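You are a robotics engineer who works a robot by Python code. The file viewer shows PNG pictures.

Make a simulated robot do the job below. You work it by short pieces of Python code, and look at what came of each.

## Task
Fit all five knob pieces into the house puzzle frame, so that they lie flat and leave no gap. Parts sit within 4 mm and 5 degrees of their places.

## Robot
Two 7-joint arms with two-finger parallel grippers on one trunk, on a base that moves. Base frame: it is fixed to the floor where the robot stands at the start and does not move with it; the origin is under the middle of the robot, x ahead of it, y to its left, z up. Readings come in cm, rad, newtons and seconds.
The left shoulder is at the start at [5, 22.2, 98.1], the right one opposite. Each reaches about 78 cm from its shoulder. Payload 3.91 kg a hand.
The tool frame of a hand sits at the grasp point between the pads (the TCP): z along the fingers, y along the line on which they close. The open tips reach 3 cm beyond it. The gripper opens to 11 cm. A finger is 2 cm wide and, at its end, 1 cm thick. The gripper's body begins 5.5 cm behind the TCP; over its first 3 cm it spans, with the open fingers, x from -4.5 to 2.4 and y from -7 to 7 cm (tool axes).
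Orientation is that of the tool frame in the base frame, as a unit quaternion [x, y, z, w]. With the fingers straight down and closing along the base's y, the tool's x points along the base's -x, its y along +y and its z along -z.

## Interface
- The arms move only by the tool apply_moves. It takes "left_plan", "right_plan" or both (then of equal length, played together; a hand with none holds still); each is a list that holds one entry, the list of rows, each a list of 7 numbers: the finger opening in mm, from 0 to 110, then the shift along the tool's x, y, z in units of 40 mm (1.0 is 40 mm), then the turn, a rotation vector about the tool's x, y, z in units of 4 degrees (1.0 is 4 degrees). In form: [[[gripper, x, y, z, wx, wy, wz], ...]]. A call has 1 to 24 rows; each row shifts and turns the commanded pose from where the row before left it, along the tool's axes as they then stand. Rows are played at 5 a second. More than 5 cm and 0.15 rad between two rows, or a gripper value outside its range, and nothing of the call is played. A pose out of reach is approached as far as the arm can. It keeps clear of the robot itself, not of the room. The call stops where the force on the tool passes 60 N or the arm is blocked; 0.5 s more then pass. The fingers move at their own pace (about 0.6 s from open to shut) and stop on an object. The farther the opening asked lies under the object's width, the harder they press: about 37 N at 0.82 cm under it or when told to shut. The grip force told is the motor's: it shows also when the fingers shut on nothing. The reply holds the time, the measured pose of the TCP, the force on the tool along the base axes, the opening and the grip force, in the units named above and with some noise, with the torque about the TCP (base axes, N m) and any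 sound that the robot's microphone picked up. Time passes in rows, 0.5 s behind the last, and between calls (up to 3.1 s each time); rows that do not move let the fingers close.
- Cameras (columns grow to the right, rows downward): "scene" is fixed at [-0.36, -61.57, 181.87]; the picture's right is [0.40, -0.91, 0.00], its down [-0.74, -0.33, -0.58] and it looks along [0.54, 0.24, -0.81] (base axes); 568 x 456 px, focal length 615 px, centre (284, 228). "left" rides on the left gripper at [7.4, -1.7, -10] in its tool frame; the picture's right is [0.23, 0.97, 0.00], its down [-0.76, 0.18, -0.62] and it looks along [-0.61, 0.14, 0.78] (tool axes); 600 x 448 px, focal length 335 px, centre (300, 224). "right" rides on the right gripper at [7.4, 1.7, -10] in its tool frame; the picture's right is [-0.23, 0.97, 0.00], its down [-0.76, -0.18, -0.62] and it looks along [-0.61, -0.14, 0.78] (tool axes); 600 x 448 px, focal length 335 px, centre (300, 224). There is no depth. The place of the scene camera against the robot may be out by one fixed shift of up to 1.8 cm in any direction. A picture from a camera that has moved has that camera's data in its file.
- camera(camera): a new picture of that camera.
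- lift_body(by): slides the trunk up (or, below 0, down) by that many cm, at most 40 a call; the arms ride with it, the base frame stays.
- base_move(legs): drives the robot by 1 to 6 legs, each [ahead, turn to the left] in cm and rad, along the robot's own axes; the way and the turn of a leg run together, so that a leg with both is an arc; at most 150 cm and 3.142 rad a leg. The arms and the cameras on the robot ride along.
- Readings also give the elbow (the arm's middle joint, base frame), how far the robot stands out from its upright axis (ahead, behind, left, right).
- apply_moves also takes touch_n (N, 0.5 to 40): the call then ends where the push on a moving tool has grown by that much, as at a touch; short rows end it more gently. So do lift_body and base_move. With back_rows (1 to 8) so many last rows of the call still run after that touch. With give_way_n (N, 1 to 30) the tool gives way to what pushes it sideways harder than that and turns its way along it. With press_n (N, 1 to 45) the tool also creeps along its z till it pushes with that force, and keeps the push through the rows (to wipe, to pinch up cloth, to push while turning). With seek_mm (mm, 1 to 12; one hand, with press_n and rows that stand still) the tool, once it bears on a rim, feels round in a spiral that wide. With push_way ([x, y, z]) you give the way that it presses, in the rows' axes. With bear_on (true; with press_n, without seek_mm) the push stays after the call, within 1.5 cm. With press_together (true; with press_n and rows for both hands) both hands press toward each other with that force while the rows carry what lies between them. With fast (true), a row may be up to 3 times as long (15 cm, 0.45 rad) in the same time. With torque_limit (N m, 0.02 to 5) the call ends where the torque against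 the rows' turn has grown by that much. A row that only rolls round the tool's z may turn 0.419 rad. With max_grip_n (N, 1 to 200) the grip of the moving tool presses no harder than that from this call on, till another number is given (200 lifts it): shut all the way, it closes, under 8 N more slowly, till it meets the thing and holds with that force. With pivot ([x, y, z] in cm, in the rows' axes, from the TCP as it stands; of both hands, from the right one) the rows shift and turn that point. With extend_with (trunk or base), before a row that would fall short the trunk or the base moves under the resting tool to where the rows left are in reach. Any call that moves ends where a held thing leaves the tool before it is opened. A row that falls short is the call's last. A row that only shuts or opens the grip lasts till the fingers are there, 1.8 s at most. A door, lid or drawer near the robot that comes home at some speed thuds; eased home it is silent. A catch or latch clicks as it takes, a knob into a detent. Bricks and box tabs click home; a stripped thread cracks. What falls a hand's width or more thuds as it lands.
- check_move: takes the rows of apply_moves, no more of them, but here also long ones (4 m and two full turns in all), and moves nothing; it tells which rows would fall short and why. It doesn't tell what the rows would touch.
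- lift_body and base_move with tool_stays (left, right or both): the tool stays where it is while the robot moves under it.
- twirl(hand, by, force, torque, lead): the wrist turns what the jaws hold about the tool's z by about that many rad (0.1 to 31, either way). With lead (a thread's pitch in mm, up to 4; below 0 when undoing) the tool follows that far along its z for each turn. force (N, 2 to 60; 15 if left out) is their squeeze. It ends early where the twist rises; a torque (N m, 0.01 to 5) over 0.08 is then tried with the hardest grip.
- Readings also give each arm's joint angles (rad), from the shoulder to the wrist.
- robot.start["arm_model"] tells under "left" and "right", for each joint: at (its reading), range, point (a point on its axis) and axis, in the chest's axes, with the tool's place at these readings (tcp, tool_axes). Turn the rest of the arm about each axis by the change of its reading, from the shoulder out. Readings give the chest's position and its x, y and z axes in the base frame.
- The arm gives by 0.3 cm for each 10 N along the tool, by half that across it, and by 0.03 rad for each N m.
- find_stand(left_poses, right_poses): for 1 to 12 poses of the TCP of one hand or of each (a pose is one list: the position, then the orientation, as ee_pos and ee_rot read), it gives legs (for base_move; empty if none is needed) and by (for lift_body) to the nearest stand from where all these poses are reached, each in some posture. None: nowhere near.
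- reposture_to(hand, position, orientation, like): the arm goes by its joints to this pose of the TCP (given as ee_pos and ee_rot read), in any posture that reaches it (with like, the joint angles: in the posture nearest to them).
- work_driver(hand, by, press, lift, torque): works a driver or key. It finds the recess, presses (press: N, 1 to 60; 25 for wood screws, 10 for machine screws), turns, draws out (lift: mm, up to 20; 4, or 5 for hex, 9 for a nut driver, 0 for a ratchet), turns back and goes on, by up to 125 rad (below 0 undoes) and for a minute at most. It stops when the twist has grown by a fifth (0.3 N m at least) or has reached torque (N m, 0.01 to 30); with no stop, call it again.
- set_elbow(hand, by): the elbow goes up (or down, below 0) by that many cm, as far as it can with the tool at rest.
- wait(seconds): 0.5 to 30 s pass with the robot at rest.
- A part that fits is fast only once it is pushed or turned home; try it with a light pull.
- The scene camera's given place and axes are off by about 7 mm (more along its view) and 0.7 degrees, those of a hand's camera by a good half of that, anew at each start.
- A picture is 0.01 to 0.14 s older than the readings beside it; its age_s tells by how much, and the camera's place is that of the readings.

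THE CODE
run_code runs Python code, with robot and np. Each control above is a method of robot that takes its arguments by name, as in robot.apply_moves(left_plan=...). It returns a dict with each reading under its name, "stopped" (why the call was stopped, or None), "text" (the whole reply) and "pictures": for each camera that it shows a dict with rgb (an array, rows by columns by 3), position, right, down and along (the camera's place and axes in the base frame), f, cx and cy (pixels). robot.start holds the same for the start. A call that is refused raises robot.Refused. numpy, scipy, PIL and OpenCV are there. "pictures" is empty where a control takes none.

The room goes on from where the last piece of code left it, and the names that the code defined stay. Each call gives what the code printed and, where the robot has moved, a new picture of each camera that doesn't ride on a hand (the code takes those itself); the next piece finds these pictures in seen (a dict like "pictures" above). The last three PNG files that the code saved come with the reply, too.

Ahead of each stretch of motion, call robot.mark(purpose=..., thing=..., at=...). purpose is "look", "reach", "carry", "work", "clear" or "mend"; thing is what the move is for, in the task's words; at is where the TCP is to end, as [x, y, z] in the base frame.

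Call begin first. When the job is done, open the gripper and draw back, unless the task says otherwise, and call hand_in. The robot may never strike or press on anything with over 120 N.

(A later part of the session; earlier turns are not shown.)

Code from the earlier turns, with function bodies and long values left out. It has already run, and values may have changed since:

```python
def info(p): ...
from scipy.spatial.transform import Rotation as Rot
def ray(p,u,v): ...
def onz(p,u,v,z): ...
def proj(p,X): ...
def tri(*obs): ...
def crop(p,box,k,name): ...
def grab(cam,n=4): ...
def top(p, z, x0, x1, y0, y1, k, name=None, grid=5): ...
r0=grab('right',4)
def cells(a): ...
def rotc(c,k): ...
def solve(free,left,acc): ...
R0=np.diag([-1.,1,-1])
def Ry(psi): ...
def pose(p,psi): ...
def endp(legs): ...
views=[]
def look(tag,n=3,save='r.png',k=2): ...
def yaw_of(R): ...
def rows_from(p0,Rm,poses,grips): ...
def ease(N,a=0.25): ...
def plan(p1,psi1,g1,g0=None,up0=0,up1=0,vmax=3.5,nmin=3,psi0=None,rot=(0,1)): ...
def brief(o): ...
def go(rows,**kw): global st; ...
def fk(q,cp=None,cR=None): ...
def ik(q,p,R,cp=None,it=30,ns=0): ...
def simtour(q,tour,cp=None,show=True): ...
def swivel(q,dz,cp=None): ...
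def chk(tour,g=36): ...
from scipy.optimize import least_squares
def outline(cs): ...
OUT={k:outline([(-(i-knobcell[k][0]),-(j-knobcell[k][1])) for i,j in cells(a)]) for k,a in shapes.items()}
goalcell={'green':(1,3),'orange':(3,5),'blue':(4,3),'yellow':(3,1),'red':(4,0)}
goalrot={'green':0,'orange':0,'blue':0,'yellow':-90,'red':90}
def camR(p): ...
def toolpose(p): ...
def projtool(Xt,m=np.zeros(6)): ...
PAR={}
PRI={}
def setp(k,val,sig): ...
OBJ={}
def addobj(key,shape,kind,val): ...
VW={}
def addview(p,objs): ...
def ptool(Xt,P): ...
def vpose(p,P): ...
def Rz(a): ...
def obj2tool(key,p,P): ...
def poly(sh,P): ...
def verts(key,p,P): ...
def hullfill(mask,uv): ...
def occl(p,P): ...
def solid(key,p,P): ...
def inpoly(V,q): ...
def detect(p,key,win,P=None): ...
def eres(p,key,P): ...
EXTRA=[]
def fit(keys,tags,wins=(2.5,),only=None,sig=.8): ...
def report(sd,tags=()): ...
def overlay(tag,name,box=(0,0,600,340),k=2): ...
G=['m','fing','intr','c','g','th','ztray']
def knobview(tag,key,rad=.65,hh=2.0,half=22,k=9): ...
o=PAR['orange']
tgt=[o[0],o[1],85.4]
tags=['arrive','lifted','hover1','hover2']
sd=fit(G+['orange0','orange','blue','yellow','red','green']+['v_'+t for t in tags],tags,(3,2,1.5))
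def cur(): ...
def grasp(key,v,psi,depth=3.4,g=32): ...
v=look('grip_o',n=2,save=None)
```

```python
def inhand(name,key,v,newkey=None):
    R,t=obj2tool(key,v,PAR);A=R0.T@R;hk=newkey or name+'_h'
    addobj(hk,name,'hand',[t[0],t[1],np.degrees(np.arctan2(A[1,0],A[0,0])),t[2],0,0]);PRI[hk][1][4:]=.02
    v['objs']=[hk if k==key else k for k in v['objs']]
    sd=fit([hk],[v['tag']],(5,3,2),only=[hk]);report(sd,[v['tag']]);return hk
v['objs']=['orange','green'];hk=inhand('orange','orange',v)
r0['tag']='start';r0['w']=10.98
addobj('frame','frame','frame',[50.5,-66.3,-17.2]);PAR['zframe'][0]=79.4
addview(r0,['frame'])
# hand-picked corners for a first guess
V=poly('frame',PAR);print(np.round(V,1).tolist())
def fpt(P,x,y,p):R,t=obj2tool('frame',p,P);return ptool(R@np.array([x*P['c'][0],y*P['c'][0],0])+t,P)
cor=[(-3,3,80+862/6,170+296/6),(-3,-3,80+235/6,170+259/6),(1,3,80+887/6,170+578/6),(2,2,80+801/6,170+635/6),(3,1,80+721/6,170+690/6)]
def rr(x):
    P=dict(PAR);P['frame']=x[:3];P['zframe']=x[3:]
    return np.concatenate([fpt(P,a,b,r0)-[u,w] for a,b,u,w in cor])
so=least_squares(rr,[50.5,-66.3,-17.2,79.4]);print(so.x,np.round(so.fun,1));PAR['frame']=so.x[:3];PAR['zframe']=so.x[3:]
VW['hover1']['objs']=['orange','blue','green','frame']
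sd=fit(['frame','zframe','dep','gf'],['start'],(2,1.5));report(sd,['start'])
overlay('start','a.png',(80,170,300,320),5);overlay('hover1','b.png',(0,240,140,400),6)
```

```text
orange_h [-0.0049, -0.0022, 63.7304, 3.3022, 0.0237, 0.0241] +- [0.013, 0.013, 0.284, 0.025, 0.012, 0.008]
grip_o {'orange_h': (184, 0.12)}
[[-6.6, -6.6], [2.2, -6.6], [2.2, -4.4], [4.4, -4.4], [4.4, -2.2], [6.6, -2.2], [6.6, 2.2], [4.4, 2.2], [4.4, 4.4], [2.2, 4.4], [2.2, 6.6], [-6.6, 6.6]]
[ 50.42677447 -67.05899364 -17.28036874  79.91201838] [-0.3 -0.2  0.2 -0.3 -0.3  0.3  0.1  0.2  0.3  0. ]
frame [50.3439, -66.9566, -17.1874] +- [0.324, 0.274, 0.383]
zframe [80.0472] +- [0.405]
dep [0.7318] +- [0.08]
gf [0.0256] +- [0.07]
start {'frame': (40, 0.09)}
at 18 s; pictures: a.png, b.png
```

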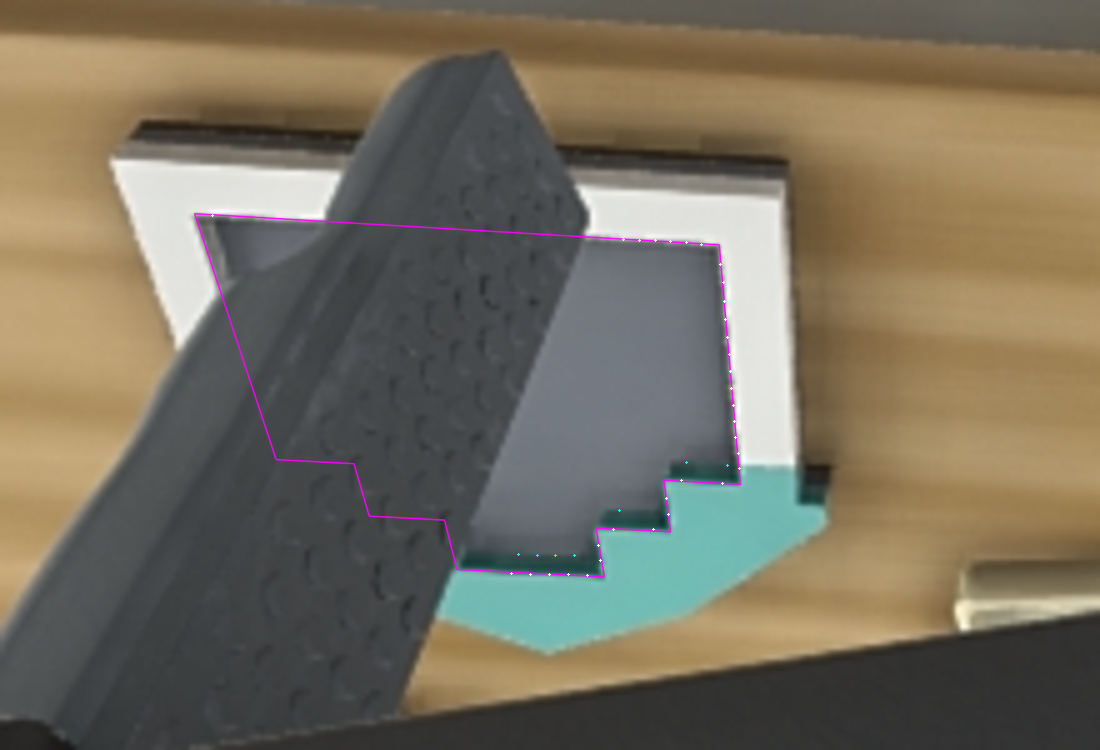

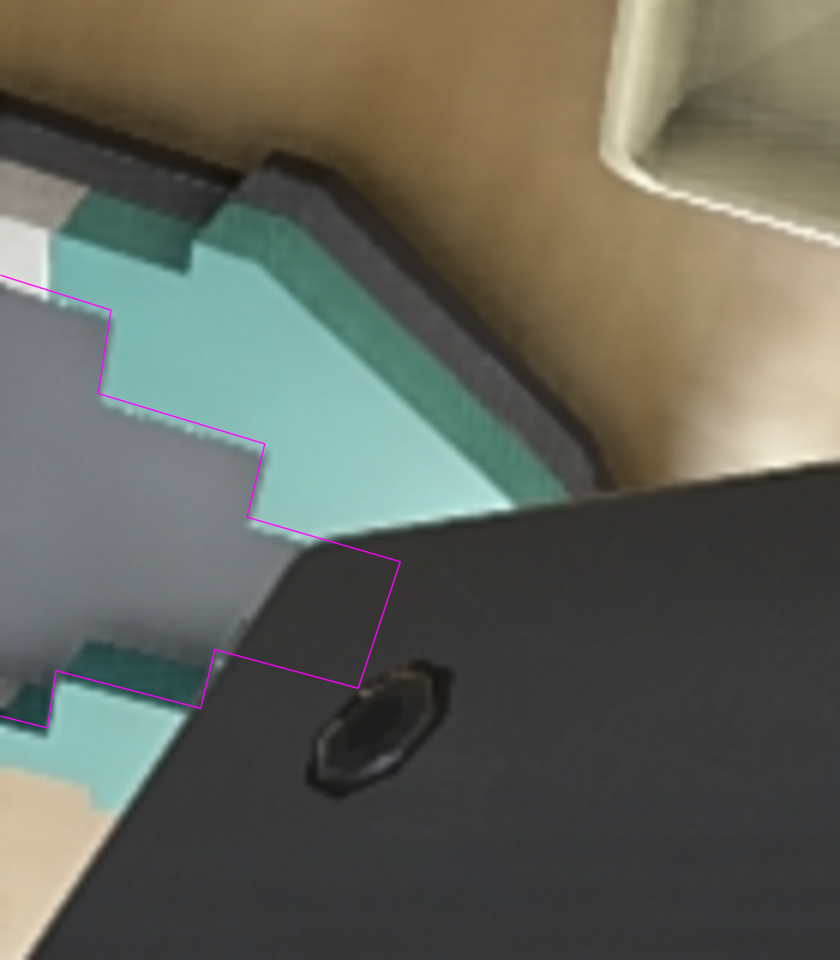

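```python
sd=fit(['frame','zframe','dep'],['start','hover1'],(2.5,1.5),only=['frame']);report(sd)
def goal(name,bias=(0,0),fk_='frame'):
    i,j=goalcell[name];f=PAR[fk_];c=PAR['c'][0]
    return np.array([f[0],f[1],PAR['zframe'][0]])+Rz(f[2])@np.array([(2.5-i)*c+bias[0],(2.5-j)*c+bias[1],0]),f[2]+goalrot[name]
def tcp_for(name,hk,above,bias=(0,0),fk_='frame'):
    gp,ga=goal(name,bias,fk_);o=PAR[hk];psi=(ga-o[2]+270)%360-270
    return gp+[0,0,above+PAR['th'][0]]-Ry(psi)@np.array([o[0],o[1],o[3]]),psi
tgt,psi=tcp_for('orange',hk,1.0);print(tgt,psi)
rows=plan(tgt,psi,0,up0=9,up1=5,vmax=3.8);c_=robot.check_move(right_plan=[rows])['text'];print(len(rows),c_)
if c_.startswith('every'):
    robot.mark(purpose='carry',thing='orange knob piece',at=[float(tgt[0]),float(tgt[1]),float(tgt[2]-1.8)])
    go(rows)
    v=look('over_o',n=2,save=None);addview(v,[hk,'frame'])
    print(np.round(v['tp'][0],3),yaw_of(v['tp'][1]),v['tp'][1][:,2])
    overlay('over_o','a.png')
```

```text
frame [50.2242, -66.8819, -17.197] +- [0.039, 0.038, 0.35]
zframe [80.1962] +- [0.03]
dep [0.7644] +- [0.039]
[ 47.55936438 -71.78597767  85.29415444] -80.92747278928101
17 every row is in reach
t 21.8 stopped None pos [47.58, -71.98, 85.21] yaw -80.51 z-axis [-0.0059  0.0024] F [0.0, -0.9, -0.1] M [-0.03, -0.02, -0.01] w 1.17 gf 25.1 
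  j [1.028, 2.443, -2.129, 1.562, -0.946, 0.756, -2.44] elbow [33.06, -57.4, 124.18] chest [21.39, -13.98, 114.13]
  >> right joints allow a turn about the tool's z of: [6.283, -0.698]
[ 47.61  -72.026  85.221] -80.5529371500113 [-6.74163750e-03  2.94295738e-04 -9.99977232e-01]
at 22 s; pictures: scene, a.png
```

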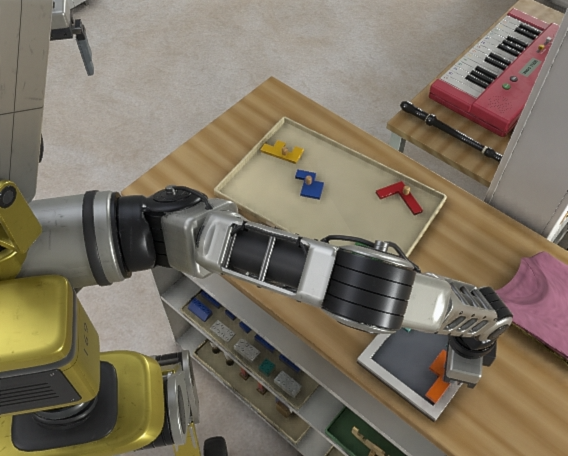

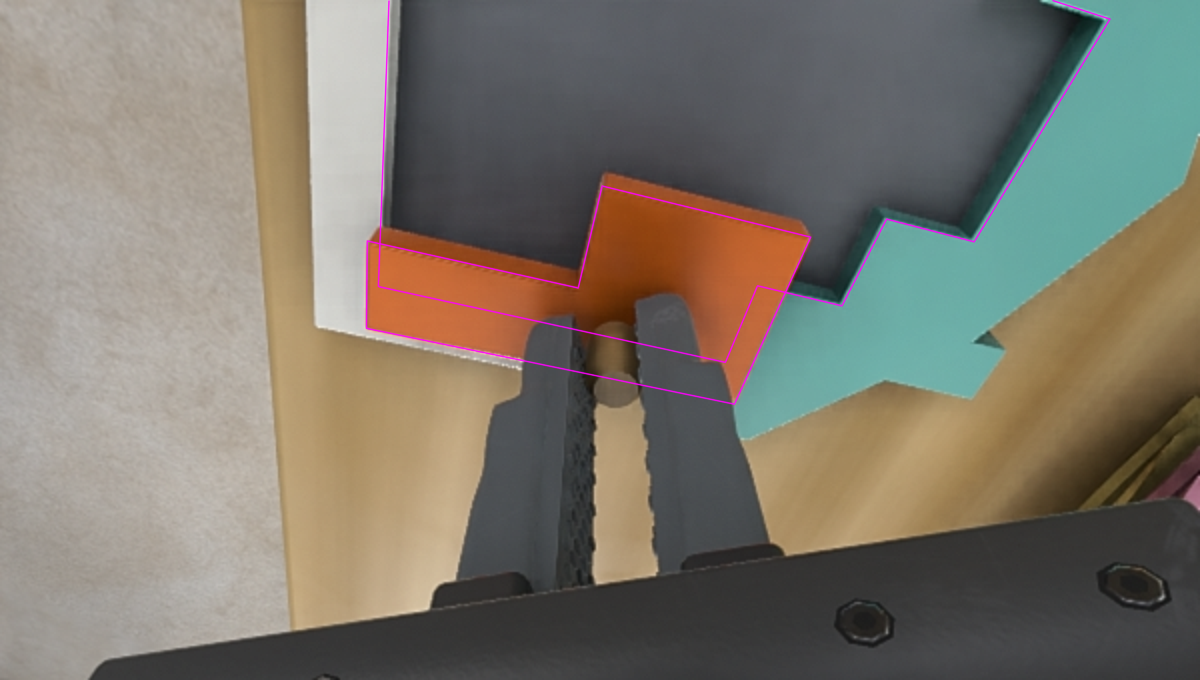

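```python
# the piece lay flat on the tray when gripped: tie its height and tilt in the hand to that
def flatcon(hk,tag):
    def f(P):
        t,R=vpose(VW[tag],P);Ro,to=obj2tool(hk,VW[tag],P)
        return np.r_[((t+R@to)[2]-P['ztray'][0])/.015,(R@Ro)[:2,2]/.004]
    return f
EXTRA.append(flatcon('orange_h','grip_o'))
G=['m','fing','intr','c','g','th','ztray','zframe','dep','gf']
tags=['start','arrive','hover1','hover2','grip_o','over_o']
import time;t0=time.time()
sd=fit(G+['orange0','orange','blue','yellow','red','green','frame','orange_h']+['v_'+t for t in tags],tags,(3,2,1.5));report(sd,tags);print(time.time()-t0)
def rel(name,hk,v,fk_='frame'):
    Rf,tf=obj2tool(fk_,v,PAR);Rp,tp=obj2tool(hk,v,PAR);A=Rf.T@Rp;d=Rf.T@(tp-tf);i,j=goalcell[name];c=PAR['c'][0]
    e=d-[(2.5-i)*c,(2.5-j)*c,PAR['th'][0]];ang=(np.degrees(np.arctan2(A[1,0],A[0,0]))-goalrot[name]+180)%360-180
    print(name,'off (up,left) mm',np.round(e[:2]*10,2),'bottom above rim cm %.2f'%e[2],'angle %.2f'%ang,'tilt',np.round(A[:2,2],4));return e,ang
rel('orange',hk,v)
overlay('over_o','a.png',(140,0,570,230),3);crop(v,(170,70,420,220),5,'b.png')
```

```text
m [-0.0091, -0.2629, 0.113, 0.0033, -0.0055, 0.0014] +- [0.045, 0.025, 0.072, 0.001, 0.001, 0.001]
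fing [0.9584, 2.9973, 0.0946] +- [0.01, 0.049, 0.016]
intr [0.0015, -0.0012] +- [0.002, 0.002]
c [2.2043] +- [0.006]
g [0.0846] +- [0.004]
th [0.8141] +- [0.008]
ztray [79.3789] +- [0.085]
zframe [80.0372] +- [0.078]
dep [0.7604] +- [0.013]
gf [0.0028] +- [0.017]
orange0 [73.6913, -41.6142, -4.9157] +- [0.039, 0.035, 0.336]
orange [82.6954, -44.9009, -3.7804] +- [0.031, 0.037, 0.109]
blue [79.0218, -33.4094, 9.1999] +- [0.032, 0.033, 0.19]
yellow [84.6121, -25.3357, -1.076] +- [0.05, 0.072, 0.46]
red [84.7935, -53.3674, -42.2547] +- [0.037, 0.052, 0.177]
green [66.4884, -51.1256, 0.2121] +- [0.039, 0.051, 0.16]
frame [50.2918, -66.9912, -17.4178] +- [0.035, 0.042, 0.124]
orange_h [-0.0164, 0.0288, 63.0056, 3.3108, 0.0009, 0.0108] +- [0.034, 0.011, 0.124, 0.077, 0.004, 0.003]
v_start [-0.0063, 0.0112, -0.0088, 0.0003, 0.0002, 0.0] +- 
v_arrive [-0.0087, -0.0154, -0.021, -0.0002, 0.0003, -0.0] +- 
v_hover1 [0.0356, 0.1143, -0.0121, 0.0007, -0.0003, -0.0006] +- 
v_hover2 [-0.0375, -0.0188, 0.0196, -0.0003, -0.0003, -0.0002] +- 
v_grip_o [-0.0221, -0.0422, -0.0217, -0.0007, 0.0005, 0.0003] +- 
v_over_o [0.0393, -0.049, 0.0431, -0.0001, -0.0002, -0.0003] +- 
start {'frame': (41, 0.08)}
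arrive {'orange0': (58, 0.25), 'blue': (43, 0.12), 'yellow': (46, 0.2), 'red': (96, 0.15)}
hover1 {'orange': (79, 0.13), 'blue': (93, 0.15), 'green': (69, 0.13), 'frame': (25, 0.18)}
hover2 {'orange': (168, 0.17), 'green': (99, 0.12), 'red': (117, 0.16)}
grip_o {'orange_h': (185, 0.1), 'green': (76, 0.1)}
over_o {'orange_h': (173, 0.22), 'frame': (224, 0.09)}
4.07018780708313
orange off (up,left) mm [ 1.15 -1.38] bottom above rim cm 1.10 angle -0.14 tilt [ 0.0103 -0.0082]
at 22 s; pictures: a.png, b.png
```

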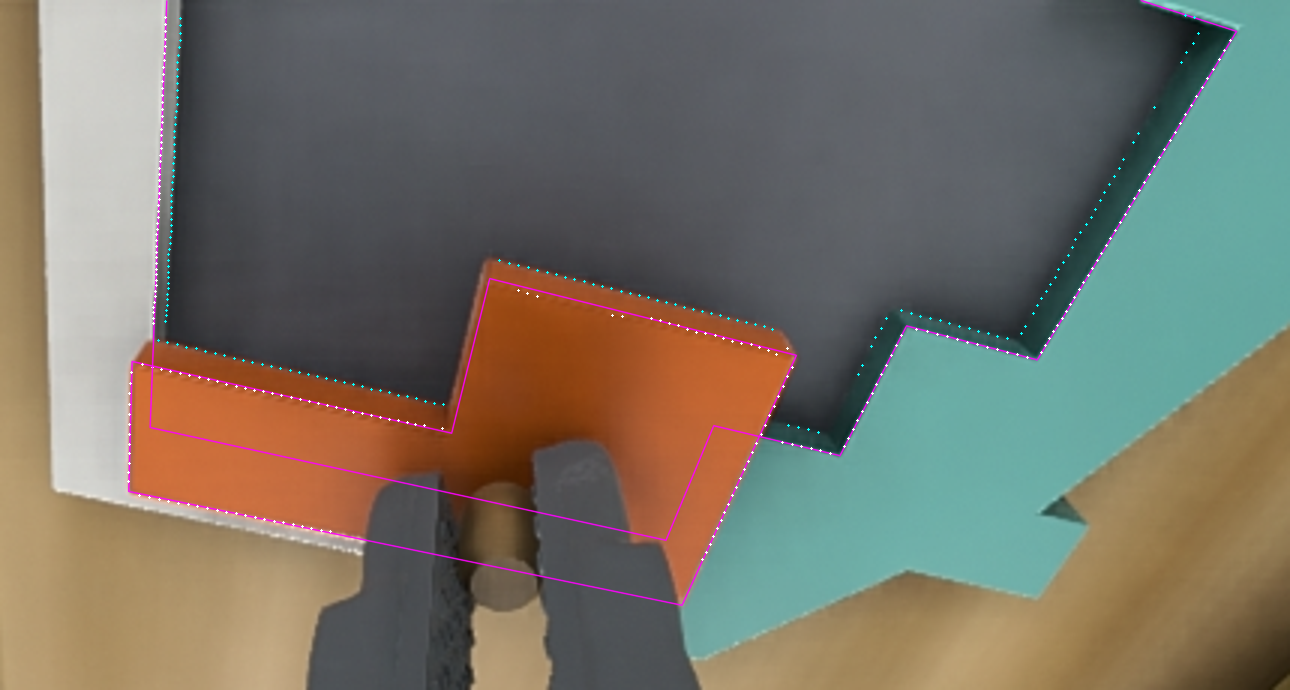

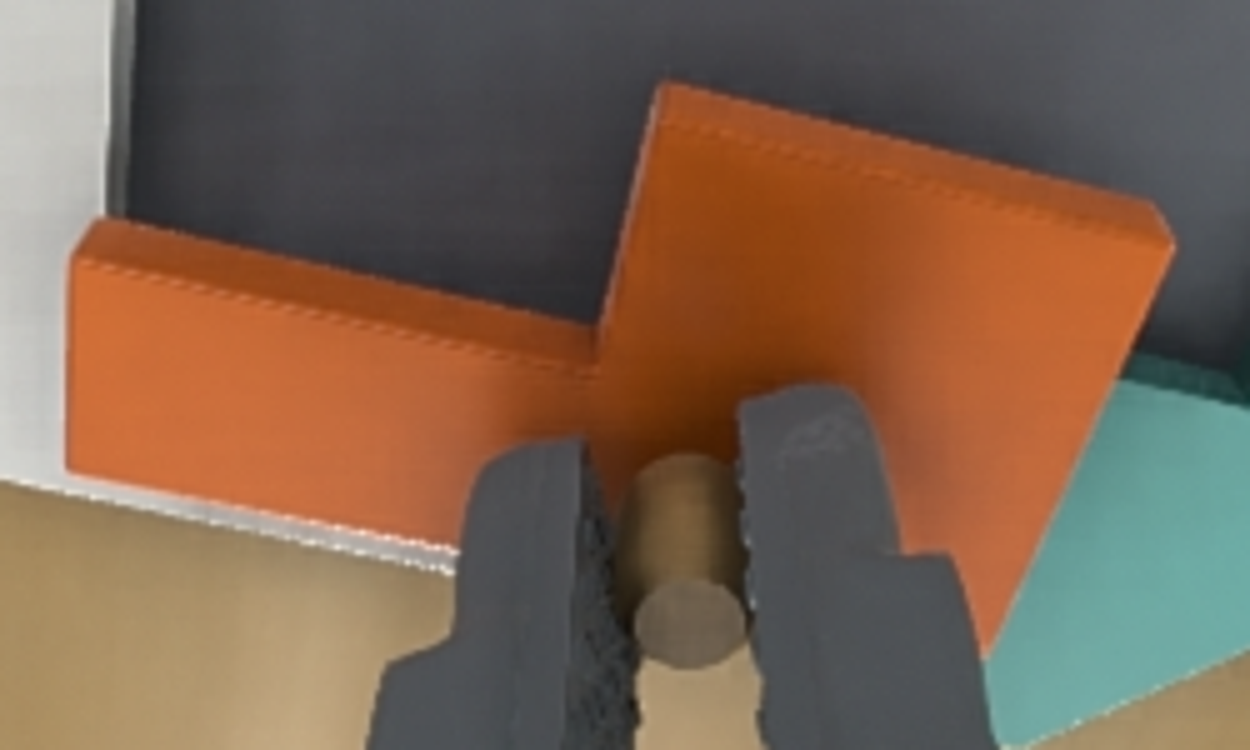

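```python
def correction(name,hk,v,above,bias=(0,0),fk_='frame',level=1.0):
    # wanted motion of the tool, in the tool's axes, from what this picture shows
    Rf,tf=obj2tool(fk_,v,PAR);Rp,tp=obj2tool(hk,v,PAR);i,j=goalcell[name];c=PAR['c'][0]
    gp=tf+Rf@np.array([(2.5-i)*c+bias[0],(2.5-j)*c+bias[1],above+PAR['th'][0]])
    Rn=Rf@Rz(goalrot[name])@(R0@Rz(PAR[hk][2])).T
    w=Rot.from_matrix(Rn).as_rotvec();w[:2]*=level;Rn=Rot.from_rotvec(w).as_matrix()
    return gp-Rn@tp,w,-Rf[:,2]
def corr_rows(d,w,dn,N,Nlat,g=0):
    dv=dn*(d@dn);dl=d-dv;s=ease(N,.3) if N>2 else np.arange(1,N+1)/N;sl=np.minimum(1,np.arange(1,N+1)/Nlat)
    return rows_from(np.zeros(3),np.eye(3),[(dv*a+dl*b,Rot.from_rotvec(w*b).as_matrix()) for a,b in zip(s,sl)],[g]*N)
def check(tag,name,hk,objs,refit_hand=False):
    global v
    v=look(tag,n=2,save=None);addview(v,[hk]+objs);PRI['v_'+tag][1][:3]=.08
    sd=fit(['v_'+tag]+([hk] if refit_hand else []),[tag],(4,2,1.5));report(sd,[tag])
    print(np.round(v['tp'][0],3),round(yaw_of(v['tp'][1]),2),np.round(v['tp'][1][:,2],4))
    overlay(tag,'a.png',(90,0,560,280),3);return rel(name,hk,v)
d,w,dn=correction('orange',hk,v,0.25);print(d,np.degrees(w))
go(corr_rows(d,w,dn,3,2))
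check('low_o','orange',hk,['frame'])
```

```text
[ 0.17830717 -0.05593952  0.85268525] [-0.36671818 -0.07153219 -0.14530129]
t 22.8 stopped None pos [47.59, -71.85, 84.34] yaw -80.51 z-axis [0.0011 0.0043] F [0.5, 0.3, 0.3] M [-0.02, 0.01, 0.0] w 1.17 gf 25.2 
  j [1.049, 2.435, -2.15, 1.56, -0.949, 0.737, -2.44] elbow [33.02, -57.51, 123.87] chest [21.39, -13.98, 114.13]
  >> right joints allow a turn about the tool's z of: [6.283, -0.698]
v_low_o [0.0314, -0.0531, 0.0079, 0.0001, -0.0, -0.0005] +- 
low_o {'orange_h': (182, 0.25), 'frame': (236, 0.11)}
[ 47.649 -71.821  84.421] -80.5 [ 5.0e-04  3.8e-03 -1.0e+00]
orange off (up,left) mm [1.03 0.81] bottom above rim cm 0.27 angle -0.10 tilt [ 0.0047 -0.0139]
at 23 s; pictures: scene, a.png
```

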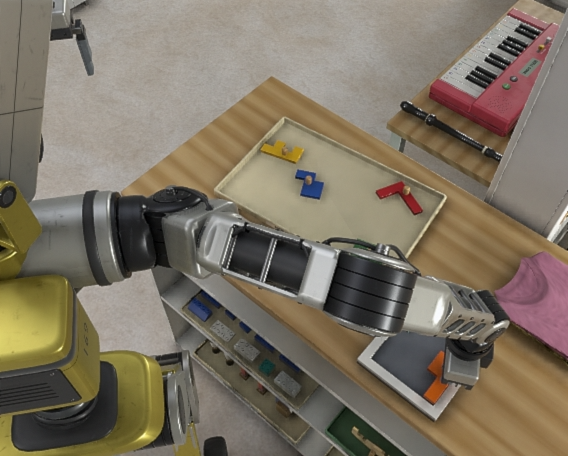

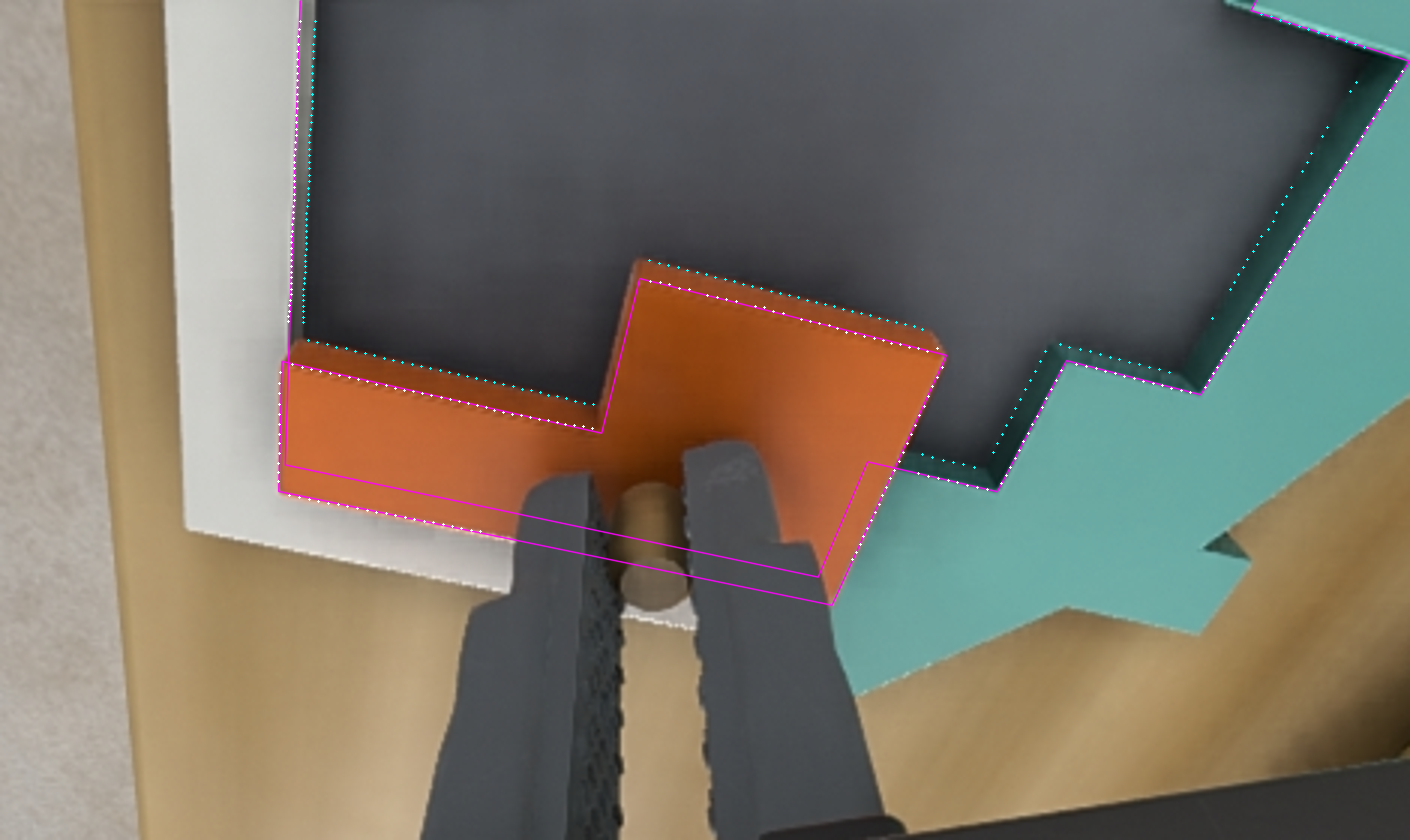

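```python
def insert_rows(name,hk,v,bias=(0,0),extra=0.08,fk_='frame',turn=True):
    d,w,dn=correction(name,hk,v,-PAR['dep'][0]-extra,bias,fk_,level=0)
    if not turn:w=w*0
    D=d@dn;dl=d-dn*D;zs=[.04,.10]+list(np.linspace(.10,D,max(2,int(np.ceil((D-.1)/.19))+1))[1:]);sl=[.7]+[1]*(len(zs)-1)
    return rows_from(np.zeros(3),np.eye(3),[(dn*a+dl*b,Rot.from_rotvec(w*b).as_matrix()) for a,b in zip(zs,sl)],[0]*len(zs))
go(insert_rows('orange',hk,v),touch_n=3)
check('in_o','orange',hk,['frame'])
```

```text
t 24.2 stopped stopped in row 5 (right hand): the force on the tool changed by as much as was asked; the commanded pose now lies on the row's line, as far along as the tool got pos [47.43, -71.84, 84.24] yaw -80.51 z-axis [0.0011 0.0043] F [0.8, 0.1, 0.2] M [-0.03, 0.03, -0.03] w 1.17 gf 25.2 
  j [1.056, 2.435, -2.159, 1.555, -0.949, 0.735, -2.445] elbow [33.21, -57.46, 123.6] chest [21.39, -13.98, 114.13]
  >> right joints allow a turn about the tool's z of: [6.283, -0.698]
  >> stopped in row 5 (right hand): the force on the tool changed by as much as was asked; the commanded pose now lies on the row's line, as far along as the tool got
v_in_o [0.0411, 0.0788, 0.0631, 0.0002, -0.0001, -0.0004] +- 
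in_o {'orange_h': (184, 0.22), 'frame': (239, 0.09)}
[ 47.466 -72.024  84.2  ] -80.48 [ 0.0019  0.0025 -1.    ]
orange off (up,left) mm [-0.35 -0.41] bottom above rim cm 0.10 angle -0.08 tilt [ 0.003  -0.0132]
at 24 s; pictures: scene, a.png
```

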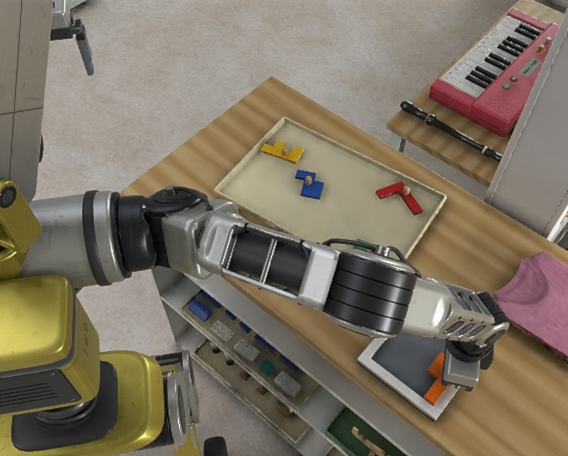

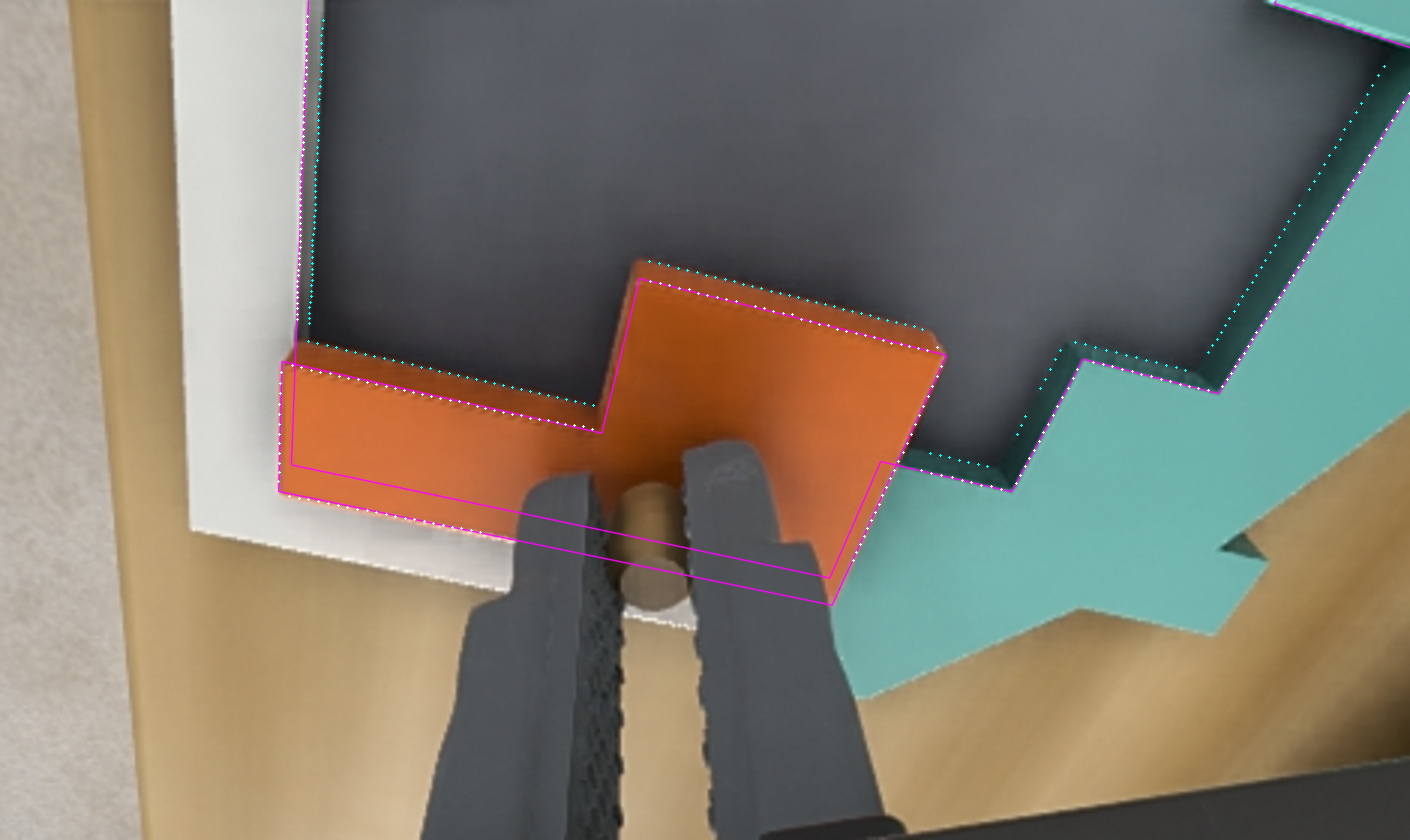

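```python
tags=['start','arrive','hover1','hover2','grip_o','over_o','low_o','in_o']
for t in tags: PRI['v_'+t][1][:]=[.06,.06,.06,.0012,.0012,.0012]
sd=fit(G+['orange0','orange','blue','yellow','red','green','frame','orange_h']+['v_'+t for t in tags],tags,(1.5,1.5));report({k:sd[k] for k in G+['frame','orange_h']})
for t in tags[-3:]:rel('orange',hk,VW[t])
def edgeres(t,k):
    p=VW[t];r=eres(p,k,PAR);E=p['E'][k];V=OUT[OBJ[k][0]][0]
    print(t,k,[(int(l),V[int(i)].tolist(),int(((E[:,0]==l)&(E[:,1]==i)).sum()),round(float(np.median(r[(E[:,0]==l)&(E[:,1]==i)])),2)) for l,i in sorted(set(map(tuple,E[:,:2])))])
for t,k in(('grip_o',hk),('in_o',hk),('in_o','frame')):edgeres(t,k)
crop(v,(170,85,270,190),10,'a.png');crop(v,(350,95,450,215),9,'b.png')
```

```text
m [0.0091, -0.2424, 0.1084, 0.0042, -0.0062, 0.0021] +- [0.045, 0.026, 0.073, 0.001, 0.001, 0.001]
fing [0.958, 2.998, 0.092] +- [0.01, 0.049, 0.017]
intr [0.0033, -0.0008] +- [0.002, 0.001]
c [2.1971] +- [0.006]
g [0.0827] +- [0.004]
th [0.8142] +- [0.007]
ztray [79.408] +- [0.09]
zframe [80.0186] +- [0.079]
dep [0.7596] +- [0.007]
gf [0.0213] +- [0.007]
frame [50.2795, -67.0147, -17.4018] +- [0.032, 0.041, 0.094]
orange_h [0.0068, 0.0362, 63.0044, 3.265, 0.0002, 0.0132] +- [0.034, 0.011, 0.117, 0.077, 0.003, 0.003]
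orange off (up,left) mm [ 1.08 -1.3 ] bottom above rim cm 1.16 angle -0.14 tilt [ 0.0123 -0.01  ]
orange off (up,left) mm [0.94 0.95] bottom above rim cm 0.33 angle -0.11 tilt [ 0.0063 -0.0157]
orange off (up,left) mm [-0.44 -0.34] bottom above rim cm 0.16 angle -0.09 tilt [ 0.0048 -0.0151]
grip_o orange_h [(0, [-2.5, -0.5], 21, 0.78), (0, [1.5, -0.5], 23, 0.13), (0, [1.5, 1.5], 32, 0.43), (0, [-0.5, 0.5], 34, -0.05), (0, [-2.5, 0.5], 12, 0.11), (1, [1.5, 1.5], 31, 0.16), (1, [-0.5, 0.5], 32, -0.02)]
in_o orange_h [(0, [-2.5, -0.5], 21, -0.19), (0, [1.5, -0.5], 23, -0.11), (0, [1.5, 1.5], 31, -0.01), (0, [-0.5, 0.5], 34, 0.26), (0, [-2.5, 0.5], 12, -0.13), (1, [1.5, 1.5], 31, -0.06), (1, [-0.5, 0.5], 32, 0.04)]
in_o frame [(0, [1.0, -2.0], 10, -0.03), (0, [2.0, -2.0], 14, 0.02), (0, [2.0, -1.0], 13, -0.05), (0, [3.0, -1.0], 42, 0.06), (0, [-3.0, 3.0], 49, -0.1), (1, [1.0, -2.0], 8, -0.09), (1, [2.0, -2.0], 8, -0.07), (1, [2.0, -1.0], 12, 0.06), (1, [3.0, -1.0], 35, -0.06), (1, [-3.0, 3.0], 49, 0.11)]
at 24 s; pictures: a.png, b.png
```

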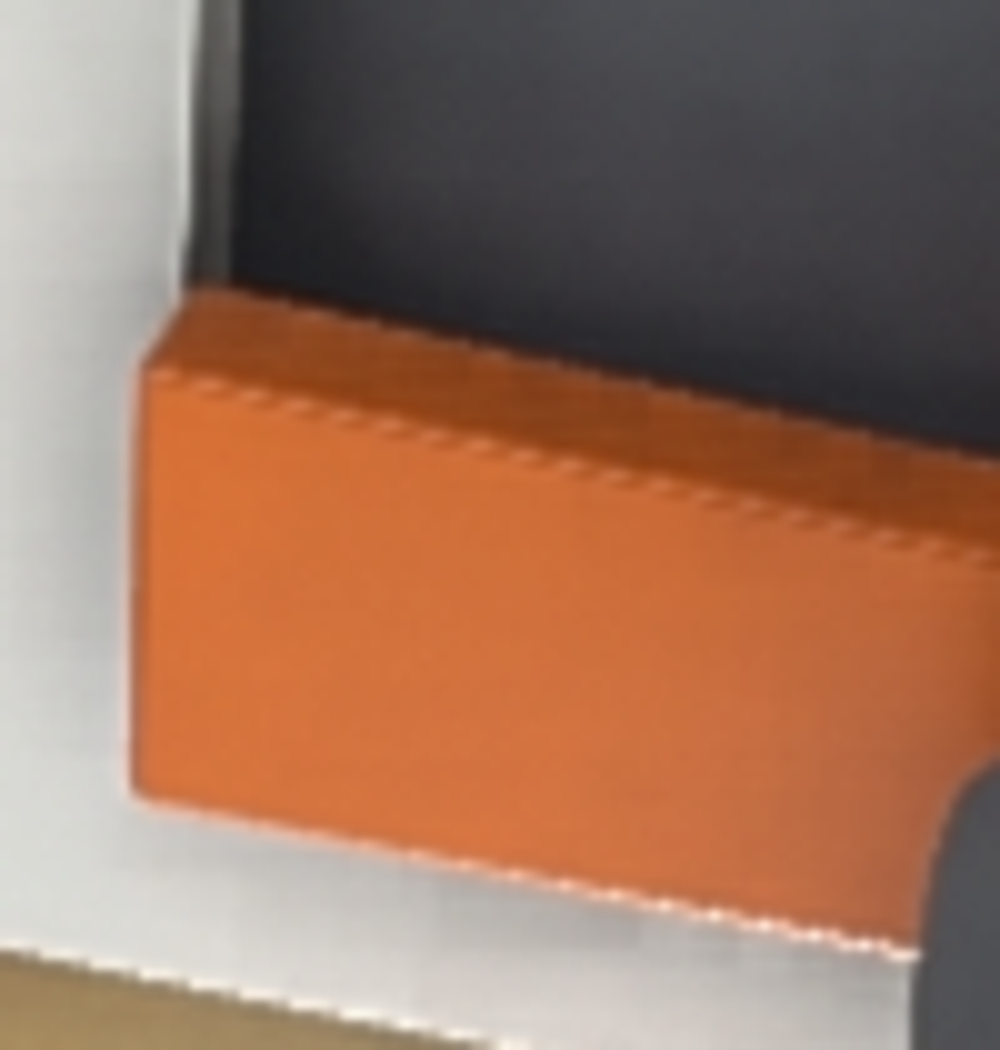

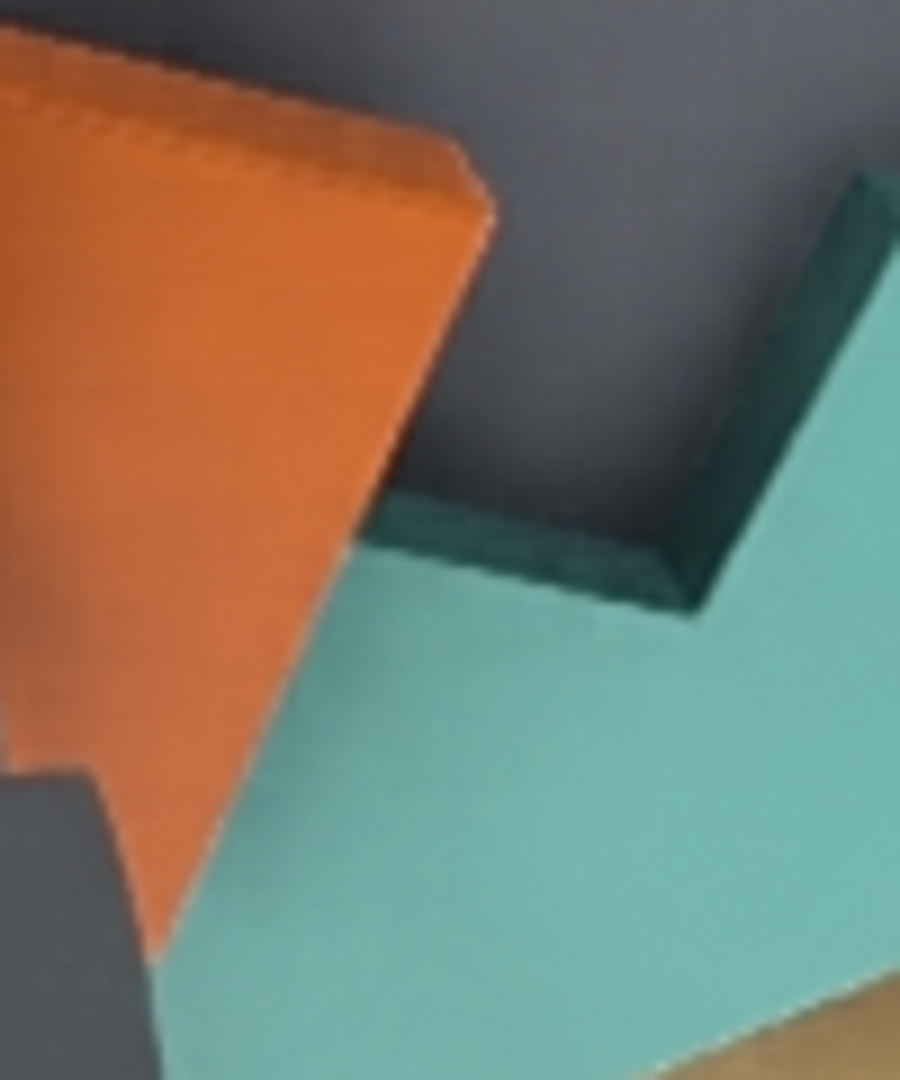

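```python
def heightcon(hk,tag,h,sg,fk_='frame'):
    def f(P):
        Rf,tf=obj2tool(fk_,VW[tag],P);Rp,tp=obj2tool(hk,VW[tag],P)
        return ((Rf.T@(tp-tf))[2]-P['th'][0]-(h if h is not None else -P['dep'][0]))/sg
    return f
EXTRA.append(heightcon(hk,'in_o',0.03,.015));PRI[hk][1][4:]=.003
sd=fit(G+['orange0','orange','blue','yellow','red','green','frame','orange_h']+['v_'+t for t in tags],tags,(1.5,));report({k:sd[k] for k in G+['frame','orange_h']})
rel('orange',hk,v)
d,w,dn=correction('orange',hk,v,-PAR['dep'][0]-.1,(0,.04),level=0);D=d@dn;dl=d-dn*D;print(dl,D)
zs=[0,0.03]+list(np.linspace(.03,D,6)[1:])
go(rows_from(np.zeros(3),np.eye(3),[(dn*a+dl,np.eye(3)) for a in zs],[0]*len(zs)),touch_n=3)
check('in_o2','orange',hk,['frame'])
```

```text
m [0.0019, -0.2632, 0.1167, 0.0033, -0.0062, 0.0014] +- [0.044, 0.025, 0.073, 0.001, 0.001, 0.001]
fing [0.959, 2.9979, 0.0955] +- [0.01, 0.049, 0.017]
intr [0.0017, -0.0026] +- [0.002, 0.001]
c [2.2032] +- [0.006]
g [0.0807] +- [0.003]
th [0.8271] +- [0.007]
ztray [79.3712] +- [0.09]
zframe [80.0568] +- [0.079]
dep [0.7591] +- [0.007]
gf [-0.0051] +- [0.008]
frame [50.2708, -66.9999, -17.3436] +- [0.032, 0.041, 0.094]
orange_h [-0.0172, 0.0279, 63.079, 3.303, 0.0003, 0.0066] +- [0.034, 0.011, 0.097, 0.076, 0.002, 0.002]
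orange off (up,left) mm [-0.35 -0.42] bottom above rim cm 0.05 angle -0.07 tilt [ 0.0011 -0.0097]
[0.05754887 0.06886823 0.00036324] 0.913297545863554
t 26.4 stopped stopped in row 7 (right hand): the force on the tool changed by as much as was asked; the commanded pose now lies on the row's line, as far along as the tool got pos [47.44, -71.8, 83.35] yaw -80.51 z-axis [0.0011 0.0043] F [-0.8, 0.3, 0.5] M [-0.01, -0.02, -0.02] w 1.17 gf 25.5 
  j [1.072, 2.417, -2.18, 1.546, -0.953, 0.719, -2.44] elbow [33.51, -57.74, 123.14] chest [21.39, -13.98, 114.13]
  >> right joints allow a turn about the tool's z of: [6.283, -0.698]
  >> stopped in row 7 (right hand): the force on the tool changed by as much as was asked; the commanded pose now lies on the row's line, as far along as the tool got
v_in_o2 [0.0807, -0.0658, 0.0485, -0.0001, 0.0001, -0.0003] +- 
in_o2 {'orange_h': (185, 0.2), 'frame': (251, 0.1)}
[ 47.531 -71.865  83.396] -80.47 [ 0.0022  0.0044 -1.    ]
orange off (up,left) mm [0.69 0.22] bottom above rim cm -0.74 angle -0.06 tilt [ 0.0019 -0.0108]
at 26 s; pictures: scene, a.png
```

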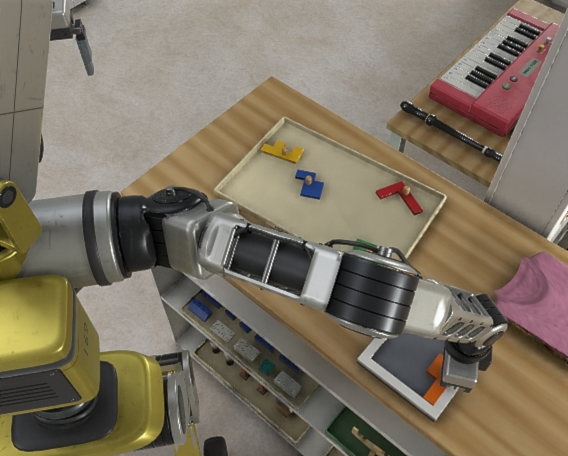

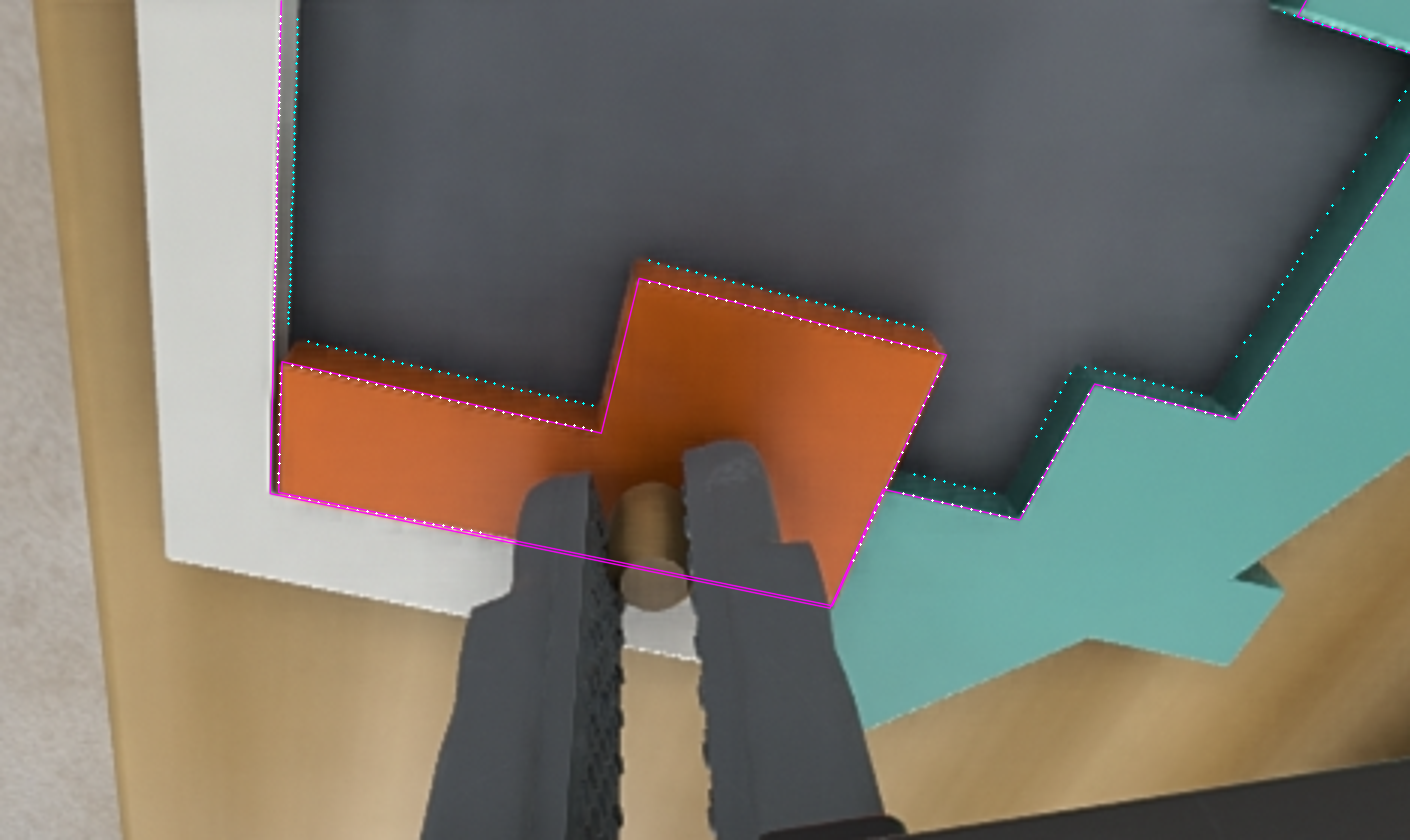

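```python
EXTRA.append(heightcon(hk,'in_o2',None,.03));tags.append('in_o2')
sd=fit(G+['orange0','orange','blue','yellow','red','green','frame','orange_h']+['v_'+t for t in tags],tags,(1.5,));report({k:sd[k] for k in G+['frame','orange_h','green']})
for t in tags[-4:]:rel('orange',hk,VW[t])
crop(v,(165,75,445,225),5,'a.png')
```

```text
m [0.0004, -0.265, 0.1217, 0.0031, -0.0064, 0.0015] +- [0.044, 0.025, 0.073, 0.001, 0.001, 0.001]
fing [0.9589, 2.9978, 0.0955] +- [0.01, 0.049, 0.017]
intr [0.0013, -0.0026] +- [0.002, 0.001]
c [2.2022] +- [0.006]
g [0.079] +- [0.003]
th [0.8285] +- [0.007]
ztray [79.3728] +- [0.089]
zframe [80.0536] +- [0.078]
dep [0.758] +- [0.006]
gf [-0.0032] +- [0.007]
frame [50.2608, -66.9907, -17.3491] +- [0.03, 0.039, 0.088]
orange_h [-0.017, 0.0274, 63.092, 3.2986, 0.0004, 0.0072] +- [0.033, 0.01, 0.095, 0.075, 0.002, 0.002]
green [66.4743, -51.1234, 0.1602] +- [0.036, 0.05, 0.169]
orange off (up,left) mm [ 1.16 -1.41] bottom above rim cm 1.07 angle -0.11 tilt [ 0.0095 -0.0047]
orange off (up,left) mm [1.03 0.8 ] bottom above rim cm 0.23 angle -0.07 tilt [ 0.0036 -0.0104]
orange off (up,left) mm [-0.37 -0.46] bottom above rim cm 0.05 angle -0.05 tilt [ 0.0014 -0.0104]
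orange off (up,left) mm [0.67 0.23] bottom above rim cm -0.74 angle -0.03 tilt [ 0.002  -0.0115]
at 26 s; pictures: a.png
```

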